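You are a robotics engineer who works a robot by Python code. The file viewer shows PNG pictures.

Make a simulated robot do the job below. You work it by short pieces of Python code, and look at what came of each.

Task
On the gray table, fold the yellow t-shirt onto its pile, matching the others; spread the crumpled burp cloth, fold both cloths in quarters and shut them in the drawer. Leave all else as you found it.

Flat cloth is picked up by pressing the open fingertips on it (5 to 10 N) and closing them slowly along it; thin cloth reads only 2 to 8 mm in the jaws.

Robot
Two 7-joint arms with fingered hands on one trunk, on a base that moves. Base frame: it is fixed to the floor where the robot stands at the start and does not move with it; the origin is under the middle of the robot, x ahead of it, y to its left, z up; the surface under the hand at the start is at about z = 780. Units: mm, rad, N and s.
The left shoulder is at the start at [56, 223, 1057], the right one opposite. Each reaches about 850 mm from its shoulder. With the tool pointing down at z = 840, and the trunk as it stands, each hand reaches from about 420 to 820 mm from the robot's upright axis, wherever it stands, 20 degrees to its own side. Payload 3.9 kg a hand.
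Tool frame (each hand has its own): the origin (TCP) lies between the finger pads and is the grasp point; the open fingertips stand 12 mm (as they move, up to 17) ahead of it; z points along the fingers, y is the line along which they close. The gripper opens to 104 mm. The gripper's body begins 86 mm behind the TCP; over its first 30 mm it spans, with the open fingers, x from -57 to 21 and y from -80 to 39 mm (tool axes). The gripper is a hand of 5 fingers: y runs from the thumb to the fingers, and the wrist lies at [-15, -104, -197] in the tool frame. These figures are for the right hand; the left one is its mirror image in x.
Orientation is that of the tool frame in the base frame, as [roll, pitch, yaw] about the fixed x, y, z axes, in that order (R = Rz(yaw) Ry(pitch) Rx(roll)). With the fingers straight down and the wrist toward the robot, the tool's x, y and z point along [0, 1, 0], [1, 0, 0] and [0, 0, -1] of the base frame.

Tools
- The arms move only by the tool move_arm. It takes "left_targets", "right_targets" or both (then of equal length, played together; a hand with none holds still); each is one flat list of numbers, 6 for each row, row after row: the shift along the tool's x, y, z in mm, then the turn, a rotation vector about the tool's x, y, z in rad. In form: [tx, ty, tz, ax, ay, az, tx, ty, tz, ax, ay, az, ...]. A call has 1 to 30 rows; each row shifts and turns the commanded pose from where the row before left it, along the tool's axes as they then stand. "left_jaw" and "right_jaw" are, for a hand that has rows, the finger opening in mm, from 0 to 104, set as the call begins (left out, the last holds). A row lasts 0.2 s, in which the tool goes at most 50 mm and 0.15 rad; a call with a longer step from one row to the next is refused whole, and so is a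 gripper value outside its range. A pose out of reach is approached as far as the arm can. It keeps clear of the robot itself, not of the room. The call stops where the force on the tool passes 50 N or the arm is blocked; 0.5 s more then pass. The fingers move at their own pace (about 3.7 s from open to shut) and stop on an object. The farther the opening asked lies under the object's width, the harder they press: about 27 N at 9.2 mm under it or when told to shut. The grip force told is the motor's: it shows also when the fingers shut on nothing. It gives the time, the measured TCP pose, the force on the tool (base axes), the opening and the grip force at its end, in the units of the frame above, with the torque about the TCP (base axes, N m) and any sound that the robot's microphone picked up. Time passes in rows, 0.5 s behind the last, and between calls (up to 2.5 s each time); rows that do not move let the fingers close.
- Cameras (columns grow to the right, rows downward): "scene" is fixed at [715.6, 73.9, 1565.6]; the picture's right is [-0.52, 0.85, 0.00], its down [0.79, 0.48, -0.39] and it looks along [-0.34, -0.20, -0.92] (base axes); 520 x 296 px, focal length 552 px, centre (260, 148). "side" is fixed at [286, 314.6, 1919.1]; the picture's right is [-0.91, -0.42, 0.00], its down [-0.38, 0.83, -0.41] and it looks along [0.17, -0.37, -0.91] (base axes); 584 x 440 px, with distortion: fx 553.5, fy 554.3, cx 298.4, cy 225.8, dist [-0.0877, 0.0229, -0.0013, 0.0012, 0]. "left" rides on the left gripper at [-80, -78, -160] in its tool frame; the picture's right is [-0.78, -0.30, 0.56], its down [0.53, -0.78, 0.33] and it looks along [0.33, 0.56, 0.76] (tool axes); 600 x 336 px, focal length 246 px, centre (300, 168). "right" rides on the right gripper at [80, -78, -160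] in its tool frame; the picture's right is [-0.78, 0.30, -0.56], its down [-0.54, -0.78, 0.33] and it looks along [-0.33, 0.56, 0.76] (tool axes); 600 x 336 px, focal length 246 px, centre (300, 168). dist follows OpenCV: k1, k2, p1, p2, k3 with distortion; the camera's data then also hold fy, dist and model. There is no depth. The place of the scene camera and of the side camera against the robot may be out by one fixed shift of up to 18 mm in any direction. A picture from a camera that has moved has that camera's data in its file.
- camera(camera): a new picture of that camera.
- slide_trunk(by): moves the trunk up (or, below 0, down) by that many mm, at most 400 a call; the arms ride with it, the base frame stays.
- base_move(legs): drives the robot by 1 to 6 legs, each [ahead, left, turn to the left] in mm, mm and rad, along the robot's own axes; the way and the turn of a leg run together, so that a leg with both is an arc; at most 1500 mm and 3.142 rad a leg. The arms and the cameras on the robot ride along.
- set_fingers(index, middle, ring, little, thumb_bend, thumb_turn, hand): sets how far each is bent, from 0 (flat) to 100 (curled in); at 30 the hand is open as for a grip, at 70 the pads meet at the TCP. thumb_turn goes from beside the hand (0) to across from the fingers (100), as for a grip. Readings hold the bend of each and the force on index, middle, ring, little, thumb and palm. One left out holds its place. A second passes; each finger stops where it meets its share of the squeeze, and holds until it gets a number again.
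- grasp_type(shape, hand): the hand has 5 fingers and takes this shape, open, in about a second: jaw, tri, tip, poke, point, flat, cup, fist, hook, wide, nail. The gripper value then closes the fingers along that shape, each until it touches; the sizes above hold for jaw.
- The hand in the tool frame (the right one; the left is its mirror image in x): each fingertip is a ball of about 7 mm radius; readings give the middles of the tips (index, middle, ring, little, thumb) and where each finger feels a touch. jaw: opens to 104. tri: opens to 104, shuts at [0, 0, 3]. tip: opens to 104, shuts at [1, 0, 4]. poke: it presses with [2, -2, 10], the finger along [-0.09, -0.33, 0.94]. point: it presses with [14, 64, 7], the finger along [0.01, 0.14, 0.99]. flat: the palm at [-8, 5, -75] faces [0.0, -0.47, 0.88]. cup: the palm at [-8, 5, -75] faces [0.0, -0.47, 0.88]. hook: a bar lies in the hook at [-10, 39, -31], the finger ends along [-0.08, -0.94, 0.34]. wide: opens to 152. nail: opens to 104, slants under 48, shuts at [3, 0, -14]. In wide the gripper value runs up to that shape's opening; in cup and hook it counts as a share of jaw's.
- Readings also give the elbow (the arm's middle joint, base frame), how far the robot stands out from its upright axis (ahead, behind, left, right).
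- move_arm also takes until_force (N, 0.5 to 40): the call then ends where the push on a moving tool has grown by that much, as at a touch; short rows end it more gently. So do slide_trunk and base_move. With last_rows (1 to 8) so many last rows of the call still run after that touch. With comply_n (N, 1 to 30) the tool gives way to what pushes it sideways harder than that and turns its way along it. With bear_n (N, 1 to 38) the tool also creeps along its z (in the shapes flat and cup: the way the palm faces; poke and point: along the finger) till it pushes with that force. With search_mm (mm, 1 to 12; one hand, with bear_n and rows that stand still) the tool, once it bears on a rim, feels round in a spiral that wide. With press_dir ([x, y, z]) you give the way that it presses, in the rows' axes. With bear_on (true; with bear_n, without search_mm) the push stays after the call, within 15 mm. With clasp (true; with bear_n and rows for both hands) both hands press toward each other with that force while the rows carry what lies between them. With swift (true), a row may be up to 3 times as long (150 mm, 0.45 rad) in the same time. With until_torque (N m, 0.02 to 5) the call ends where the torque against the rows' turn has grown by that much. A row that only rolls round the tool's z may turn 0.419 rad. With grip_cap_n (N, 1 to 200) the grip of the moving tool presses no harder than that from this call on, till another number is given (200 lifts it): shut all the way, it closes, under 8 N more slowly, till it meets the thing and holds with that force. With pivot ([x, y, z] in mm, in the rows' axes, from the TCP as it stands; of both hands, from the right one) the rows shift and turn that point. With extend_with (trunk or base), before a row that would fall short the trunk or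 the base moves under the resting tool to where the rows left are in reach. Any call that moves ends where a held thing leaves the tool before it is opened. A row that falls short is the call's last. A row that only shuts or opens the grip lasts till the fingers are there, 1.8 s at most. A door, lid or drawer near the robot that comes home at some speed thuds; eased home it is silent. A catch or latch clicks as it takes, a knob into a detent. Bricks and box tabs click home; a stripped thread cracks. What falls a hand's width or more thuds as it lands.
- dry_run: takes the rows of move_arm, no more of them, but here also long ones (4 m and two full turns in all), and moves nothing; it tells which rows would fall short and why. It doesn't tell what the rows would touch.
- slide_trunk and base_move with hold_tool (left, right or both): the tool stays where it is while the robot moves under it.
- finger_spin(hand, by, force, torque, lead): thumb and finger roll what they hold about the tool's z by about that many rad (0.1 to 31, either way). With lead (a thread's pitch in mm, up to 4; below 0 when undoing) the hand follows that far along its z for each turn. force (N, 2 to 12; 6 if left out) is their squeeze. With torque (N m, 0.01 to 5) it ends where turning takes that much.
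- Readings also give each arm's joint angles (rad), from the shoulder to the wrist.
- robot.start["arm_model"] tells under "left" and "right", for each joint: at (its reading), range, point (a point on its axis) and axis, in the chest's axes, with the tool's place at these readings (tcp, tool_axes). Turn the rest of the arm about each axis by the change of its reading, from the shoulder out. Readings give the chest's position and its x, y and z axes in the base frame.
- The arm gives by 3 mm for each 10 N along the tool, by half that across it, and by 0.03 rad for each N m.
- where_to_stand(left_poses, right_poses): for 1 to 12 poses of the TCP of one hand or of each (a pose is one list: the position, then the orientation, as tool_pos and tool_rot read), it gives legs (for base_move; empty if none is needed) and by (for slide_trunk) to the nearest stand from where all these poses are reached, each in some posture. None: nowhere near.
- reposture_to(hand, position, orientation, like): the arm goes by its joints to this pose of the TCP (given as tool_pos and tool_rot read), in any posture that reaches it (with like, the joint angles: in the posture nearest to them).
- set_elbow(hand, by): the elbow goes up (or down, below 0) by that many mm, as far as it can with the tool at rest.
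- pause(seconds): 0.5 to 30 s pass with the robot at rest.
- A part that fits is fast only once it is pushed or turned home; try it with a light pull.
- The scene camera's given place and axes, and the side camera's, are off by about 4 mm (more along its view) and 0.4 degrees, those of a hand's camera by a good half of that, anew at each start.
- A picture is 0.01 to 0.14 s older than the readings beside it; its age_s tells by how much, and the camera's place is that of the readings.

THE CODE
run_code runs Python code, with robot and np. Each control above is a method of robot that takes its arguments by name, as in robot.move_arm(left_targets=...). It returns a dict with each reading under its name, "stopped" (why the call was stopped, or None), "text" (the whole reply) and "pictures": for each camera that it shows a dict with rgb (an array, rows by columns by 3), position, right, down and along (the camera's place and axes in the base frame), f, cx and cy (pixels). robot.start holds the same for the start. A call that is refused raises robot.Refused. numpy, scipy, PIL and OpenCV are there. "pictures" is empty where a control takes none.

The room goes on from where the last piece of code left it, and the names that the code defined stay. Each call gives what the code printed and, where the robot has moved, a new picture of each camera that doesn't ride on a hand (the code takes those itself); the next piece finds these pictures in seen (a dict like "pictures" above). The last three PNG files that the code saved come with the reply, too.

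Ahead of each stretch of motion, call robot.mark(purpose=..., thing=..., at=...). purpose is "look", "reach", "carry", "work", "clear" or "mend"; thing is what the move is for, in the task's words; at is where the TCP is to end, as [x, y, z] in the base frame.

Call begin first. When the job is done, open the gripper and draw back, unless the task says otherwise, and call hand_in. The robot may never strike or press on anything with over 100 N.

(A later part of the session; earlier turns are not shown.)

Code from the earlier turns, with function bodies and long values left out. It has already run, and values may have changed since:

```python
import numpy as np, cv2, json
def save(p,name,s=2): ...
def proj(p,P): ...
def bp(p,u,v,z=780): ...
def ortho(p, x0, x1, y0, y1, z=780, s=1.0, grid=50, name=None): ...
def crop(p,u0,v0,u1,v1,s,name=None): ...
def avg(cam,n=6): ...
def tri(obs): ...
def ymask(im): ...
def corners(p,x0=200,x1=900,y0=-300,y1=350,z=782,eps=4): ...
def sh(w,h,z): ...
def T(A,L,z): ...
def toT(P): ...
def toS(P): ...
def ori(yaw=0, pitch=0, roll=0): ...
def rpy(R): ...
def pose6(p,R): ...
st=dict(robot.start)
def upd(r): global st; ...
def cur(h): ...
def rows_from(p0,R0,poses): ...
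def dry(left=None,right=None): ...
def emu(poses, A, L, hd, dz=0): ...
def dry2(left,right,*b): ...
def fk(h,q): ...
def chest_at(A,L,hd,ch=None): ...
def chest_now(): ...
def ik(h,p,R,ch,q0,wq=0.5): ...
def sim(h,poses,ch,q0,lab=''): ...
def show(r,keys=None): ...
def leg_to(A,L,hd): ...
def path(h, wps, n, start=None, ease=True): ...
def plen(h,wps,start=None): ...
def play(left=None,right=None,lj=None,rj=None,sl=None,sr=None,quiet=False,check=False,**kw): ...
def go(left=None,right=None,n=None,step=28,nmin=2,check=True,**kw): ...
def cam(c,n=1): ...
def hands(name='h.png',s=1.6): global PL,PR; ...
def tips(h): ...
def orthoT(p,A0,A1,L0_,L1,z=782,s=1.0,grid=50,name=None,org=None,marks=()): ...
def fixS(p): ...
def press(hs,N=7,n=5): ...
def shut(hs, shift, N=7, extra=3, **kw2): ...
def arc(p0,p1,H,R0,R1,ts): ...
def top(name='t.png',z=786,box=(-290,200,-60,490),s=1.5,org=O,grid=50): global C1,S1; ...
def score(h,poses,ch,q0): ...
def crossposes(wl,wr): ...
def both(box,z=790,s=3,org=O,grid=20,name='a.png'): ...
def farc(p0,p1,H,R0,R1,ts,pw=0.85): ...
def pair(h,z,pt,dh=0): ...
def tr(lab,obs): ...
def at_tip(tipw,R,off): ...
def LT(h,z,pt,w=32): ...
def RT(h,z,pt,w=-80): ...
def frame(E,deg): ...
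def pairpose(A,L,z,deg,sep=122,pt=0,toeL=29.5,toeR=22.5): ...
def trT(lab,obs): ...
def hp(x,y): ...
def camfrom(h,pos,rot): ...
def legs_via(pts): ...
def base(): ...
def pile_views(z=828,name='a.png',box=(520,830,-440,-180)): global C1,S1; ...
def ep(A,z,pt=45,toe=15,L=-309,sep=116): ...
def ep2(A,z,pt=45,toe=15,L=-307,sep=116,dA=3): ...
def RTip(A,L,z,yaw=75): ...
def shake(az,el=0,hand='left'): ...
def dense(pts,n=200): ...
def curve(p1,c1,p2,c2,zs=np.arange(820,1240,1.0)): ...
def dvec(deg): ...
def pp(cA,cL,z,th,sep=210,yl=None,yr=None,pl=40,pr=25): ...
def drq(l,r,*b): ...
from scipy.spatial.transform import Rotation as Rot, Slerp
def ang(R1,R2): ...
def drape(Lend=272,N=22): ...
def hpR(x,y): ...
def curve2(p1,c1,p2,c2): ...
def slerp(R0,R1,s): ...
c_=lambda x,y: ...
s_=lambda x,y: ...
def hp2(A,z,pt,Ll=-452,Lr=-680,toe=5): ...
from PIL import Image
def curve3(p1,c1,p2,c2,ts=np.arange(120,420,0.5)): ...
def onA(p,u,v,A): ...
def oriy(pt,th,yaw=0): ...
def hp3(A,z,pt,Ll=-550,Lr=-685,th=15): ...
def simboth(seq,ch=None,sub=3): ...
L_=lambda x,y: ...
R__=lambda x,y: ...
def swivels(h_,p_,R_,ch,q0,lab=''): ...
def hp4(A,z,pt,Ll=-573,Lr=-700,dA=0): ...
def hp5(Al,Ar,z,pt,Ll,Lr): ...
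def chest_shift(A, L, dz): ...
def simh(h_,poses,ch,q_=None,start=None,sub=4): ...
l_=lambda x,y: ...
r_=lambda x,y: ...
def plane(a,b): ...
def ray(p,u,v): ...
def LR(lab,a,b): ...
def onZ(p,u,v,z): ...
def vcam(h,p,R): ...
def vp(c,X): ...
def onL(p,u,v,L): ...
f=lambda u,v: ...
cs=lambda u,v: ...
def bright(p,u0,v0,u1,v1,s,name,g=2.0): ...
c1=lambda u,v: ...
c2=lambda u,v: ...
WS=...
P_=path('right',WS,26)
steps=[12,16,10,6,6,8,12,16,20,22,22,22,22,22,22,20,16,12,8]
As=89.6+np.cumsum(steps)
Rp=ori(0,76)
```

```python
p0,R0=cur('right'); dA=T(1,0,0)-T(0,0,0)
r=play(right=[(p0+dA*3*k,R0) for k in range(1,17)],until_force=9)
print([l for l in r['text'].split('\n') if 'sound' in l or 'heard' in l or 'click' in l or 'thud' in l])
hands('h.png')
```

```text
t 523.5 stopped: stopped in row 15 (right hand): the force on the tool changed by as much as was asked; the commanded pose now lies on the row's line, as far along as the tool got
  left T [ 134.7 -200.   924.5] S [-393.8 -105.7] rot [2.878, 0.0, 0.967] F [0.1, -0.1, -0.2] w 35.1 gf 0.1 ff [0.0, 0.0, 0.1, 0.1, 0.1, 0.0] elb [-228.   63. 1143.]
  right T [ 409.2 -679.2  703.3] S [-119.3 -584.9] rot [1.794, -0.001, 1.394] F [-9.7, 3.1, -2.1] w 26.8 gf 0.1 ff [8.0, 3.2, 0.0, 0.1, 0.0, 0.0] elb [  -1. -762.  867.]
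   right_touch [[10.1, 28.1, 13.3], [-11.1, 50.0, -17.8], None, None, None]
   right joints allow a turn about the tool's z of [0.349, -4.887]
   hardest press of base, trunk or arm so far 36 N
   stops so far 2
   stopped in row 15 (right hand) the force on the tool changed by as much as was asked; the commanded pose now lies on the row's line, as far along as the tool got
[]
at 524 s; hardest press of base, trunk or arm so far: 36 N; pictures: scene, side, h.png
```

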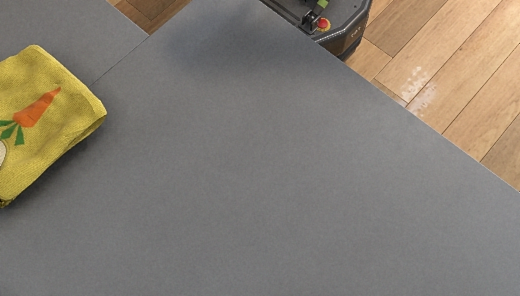

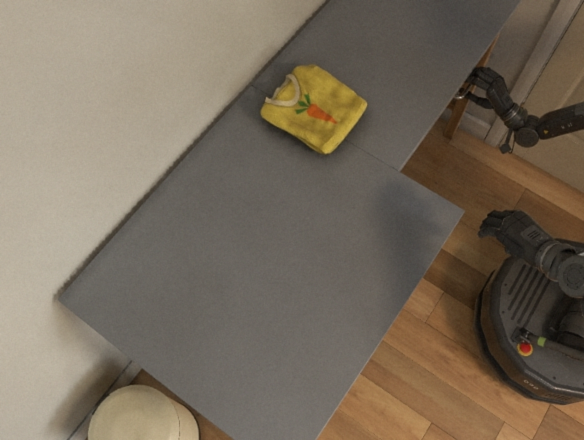

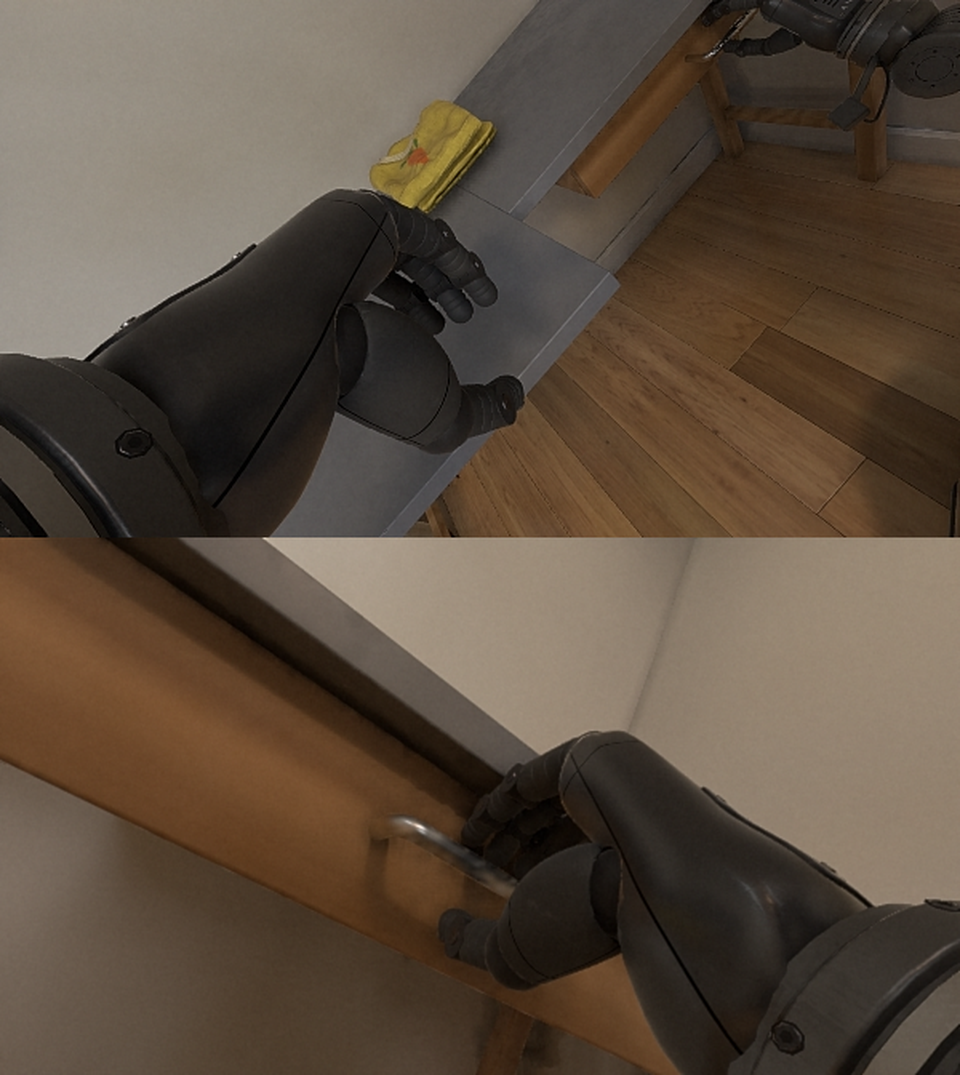

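```python
PL=cam('left',10)
bright(PL,335,60,425,135,11,'c1.png',2.0)
print([np.round(toT(t),1) for t in tips('right')])
PR=cam('right',6); bright(PR,0,0,400,300,2.5,'c2.png',1.8)
```

```text
[array([ 420.2, -672.8,  727.6]), array([ 419. , -690.5,  723.8]), array([ 414.3, -707.3,  725.4]), array([ 403. , -721.5,  727.7]), array([ 407.1, -679.3,  681.2])]
at 524 s; hardest press of base, trunk or arm so far: 36 N; pictures: c1.png, c2.png
```

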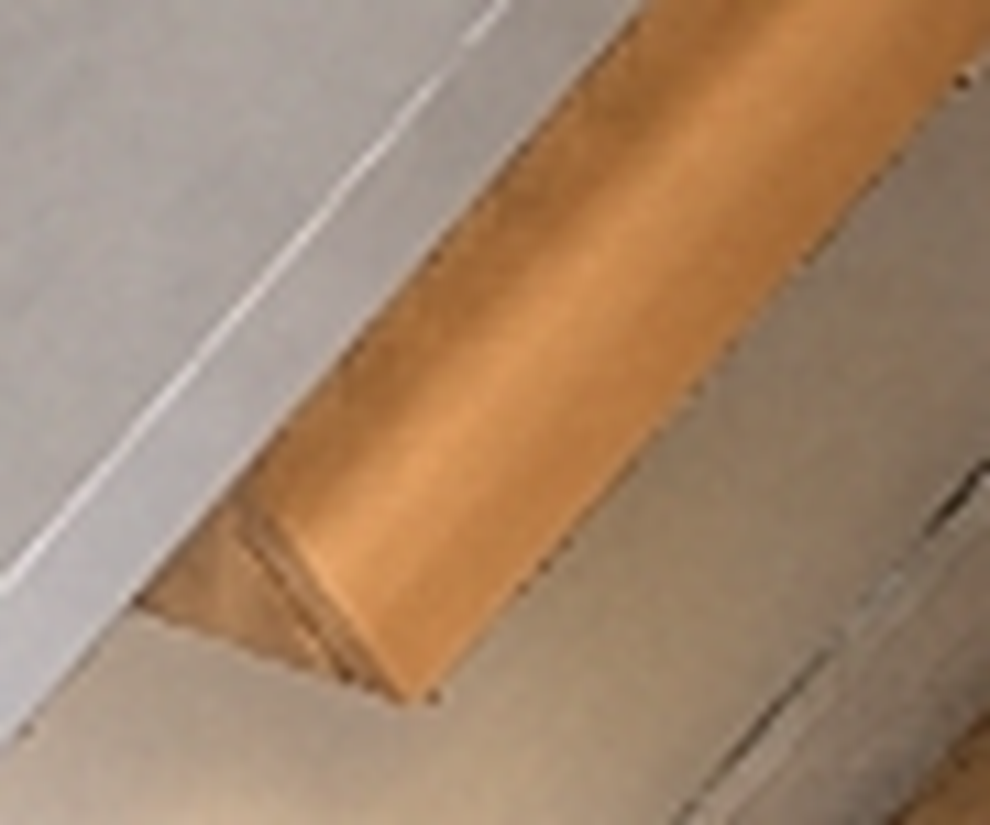

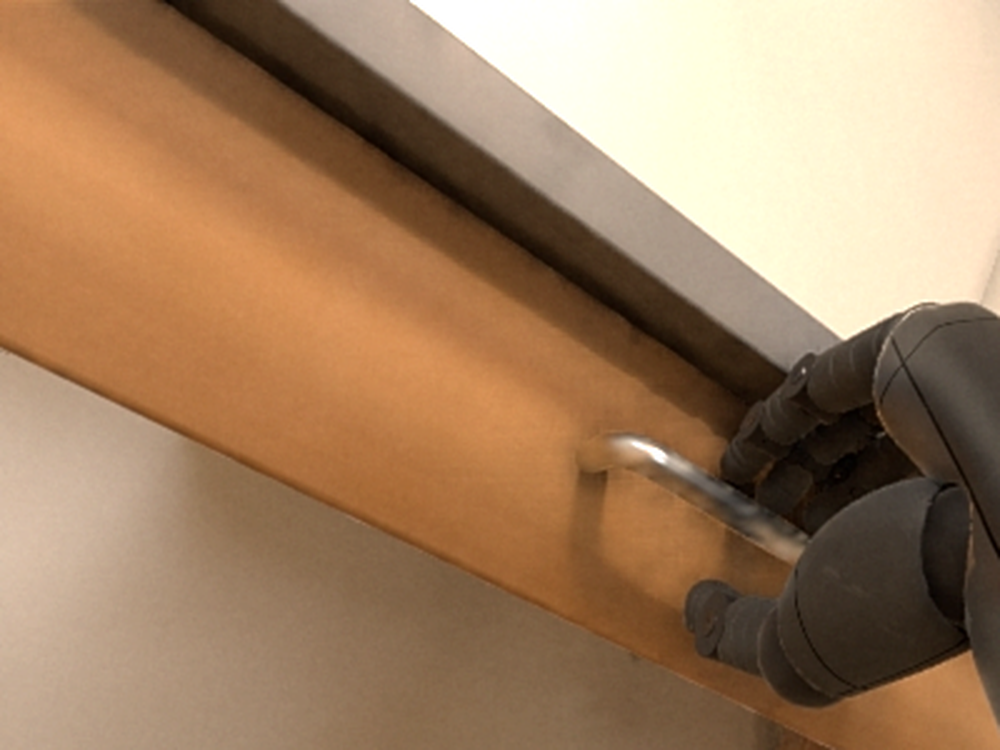

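```python
pn,Rn=cur('right'); R_old=Rot.from_euler('xyz',[1.782,0.011,1.384]).as_matrix(); p_old=T(400.3,-678.9,705.3)
M=R_old@Rn.T; Po=dict(PR); Po['position']=p_old+M@(np.array(PR['position'])-pn)
for k in('right','down','along'): Po[k]=M@np.array(PR[k])
f=lambda u,v:(u/1.6,(v-537.6)/1.6)
print('before: top edge',[onZ(Po,*f(*q),753).round(1).tolist() for q in((48,538),(300,692),(490,812))],'table under edge',[onZ(Po,*f(*q),755).round(1).tolist() for q in((128,538),(500,782))])
g=lambda u,v:(u/2.5,v/2.5)
print('now: top edge',[onZ(PR,*g(*q),753).round(1).tolist() for q in((168,2),(450,198),(735,402))],'table under edge',[onZ(PR,*g(*q),755).round(1).tolist() for q in((280,2),(780,372))])
```

```text
before: top edge [[465.1, -436.3, 753.0], [444.0, -562.1, 753.0], [428.7, -683.7, 753.0]] table under edge [[419.2, -482.1, 755.0], [395.5, -667.3, 755.0]]
now: top edge [[434.3, -474.2, 753.0], [434.5, -554.1, 753.0], [439.3, -668.7, 753.0]] table under edge [[401.7, -507.8, 755.0], [403.3, -665.7, 755.0]]
at 524 s; hardest press of base, trunk or arm so far: 36 N; pictures: none, as the robot has not moved
```

```python
robot.mark(purpose='clear',thing='drawer',at=[float(x) for x in T(230,-685,760)])
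p0,R0=cur('right')
r=go(right=[(T(362,-679,703),R0)],n=4,quiet=True); print(r['stopped'],st['right_ft_force'])
r=go(right=[(T(300,-681,718),ori(0,73)),(T(230,-685,760),ori(0,64))],n=7,rj=70)
hands('h.png')
top('t.png',z=845,box=(480,830,-480,-140),s=1.6,org=np.zeros(3))
```

```text
None [-0.7, 1.2, 0.1]
t 527.4 stopped: None
  left T [ 134.6 -200.4  924.5] S [-393.9 -106.2] rot [2.878, 0.0, 0.967] F [0.3, -0.1, -0.3] w 35.1 gf 0.1 ff [0.0, 0.0, 0.1, 0.0, 0.1, 0.0] elb [-228.   63. 1143.]
  right T [ 229.6 -685.9  760.2] S [-298.9 -591.7] rot [2.023, -0.001, 1.386] F [-0.6, 1.0, -0.1] w 70.7 gf 0.1 ff [0.0, 0.1, 0.0, 0.1, 0.0, 0.1] elb [-124. -932.  898.]
   right joints allow a turn about the tool's z of [2.967, -4.887]
   hardest press of base, trunk or arm so far 36 N
   stops so far 2
at 527 s; hardest press of base, trunk or arm so far: 36 N; pictures: scene, side, h.png, t.png
```

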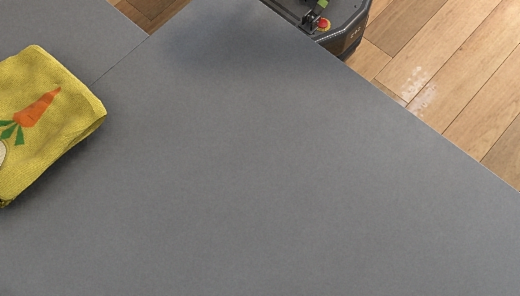

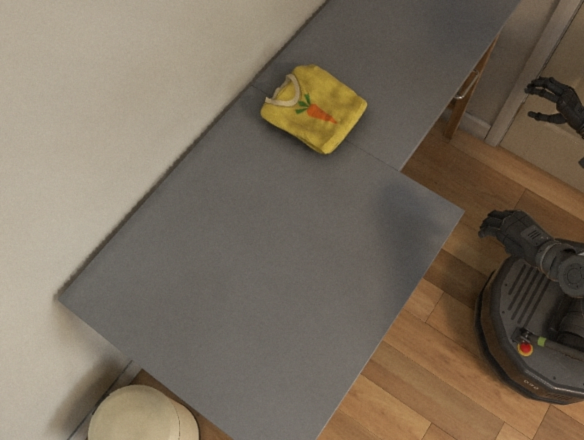

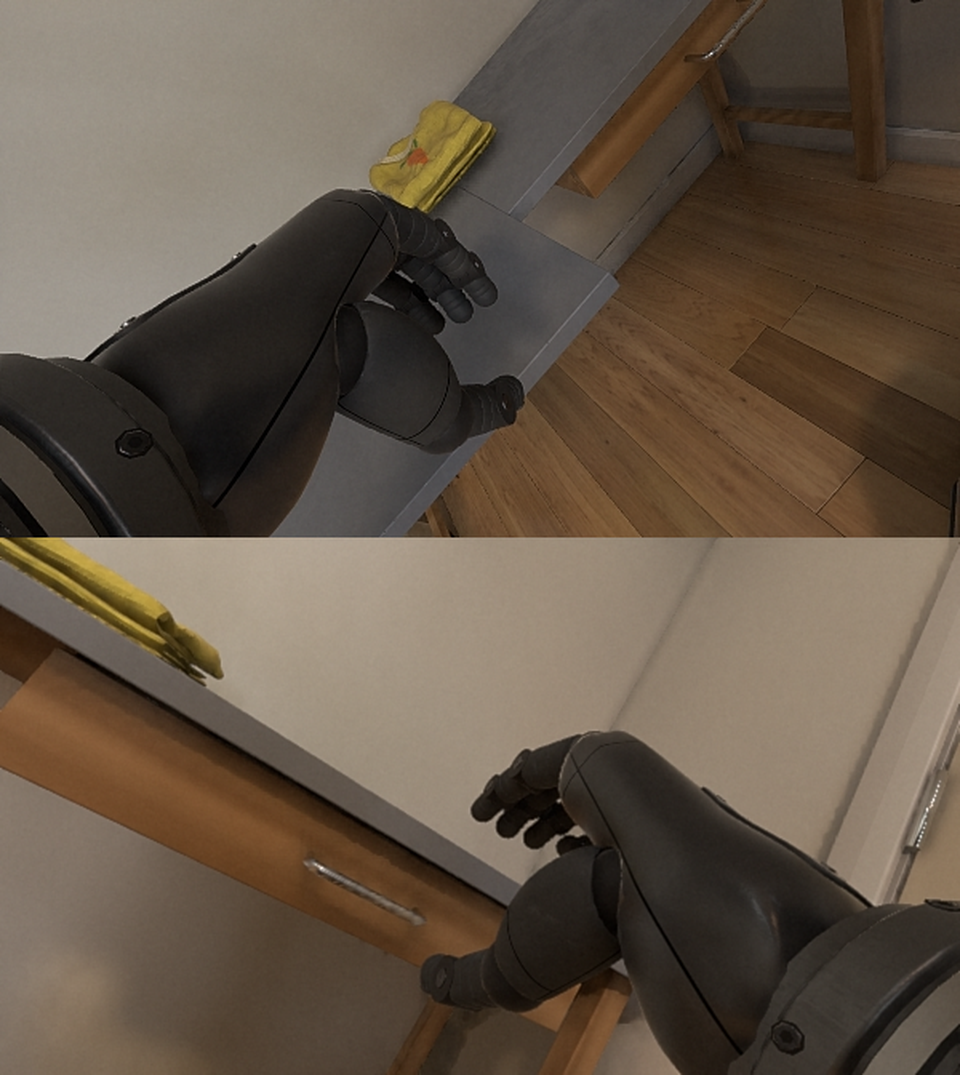

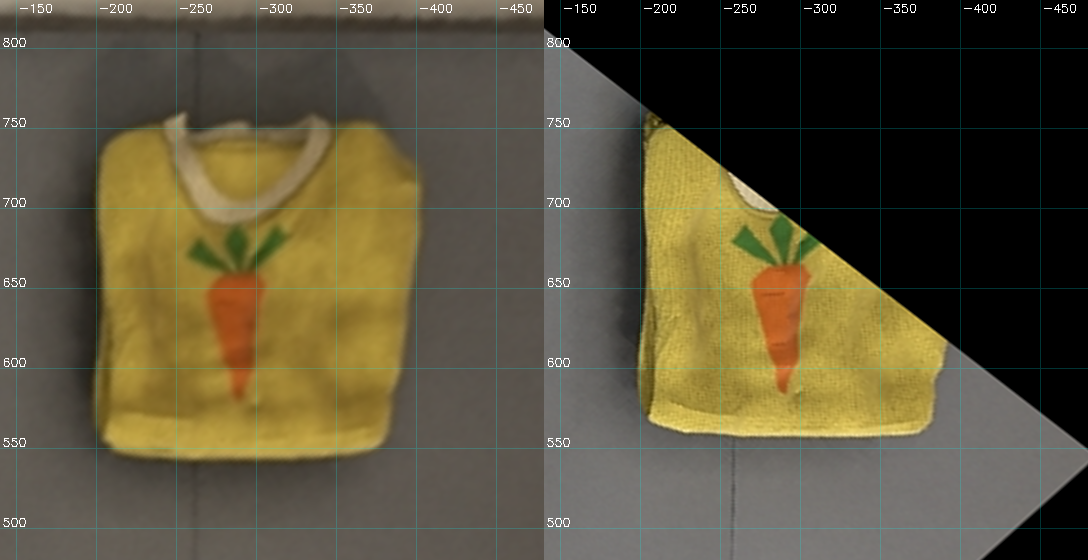

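```python
S0=robot.start['pictures']['side']['rgb']; S9=cam('side',8)['rgb']
def cr(a): 
    im=Image.fromarray(np.clip(a[10:150,425:520].astype(float)*1.8,0,255).astype(np.uint8)); return np.array(im.resize((570,840),Image.LANCZOS))
Image.fromarray(np.hstack([cr(S0),cr(S9)])).save('c.png')
Image.fromarray(np.hstack([S0,S9]).astype(np.uint8)).save('o.png')
```

```text
at 527 s; hardest press of base, trunk or arm so far: 36 N; pictures: c.png, o.png
```

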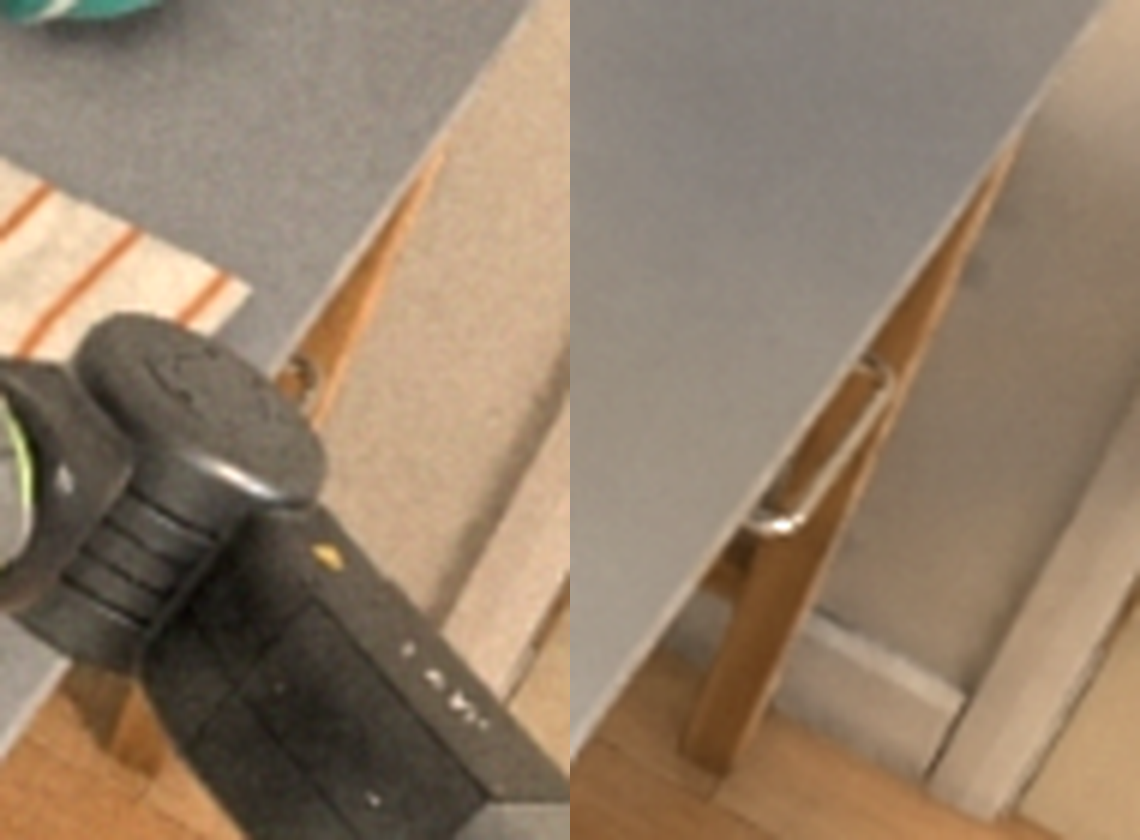

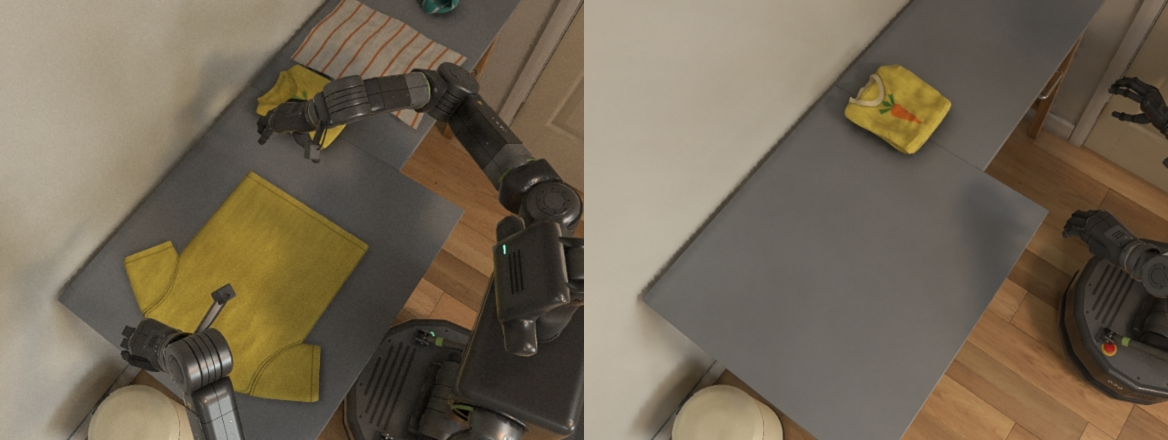

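Request:
hand_in()

```text
Handed in.
```

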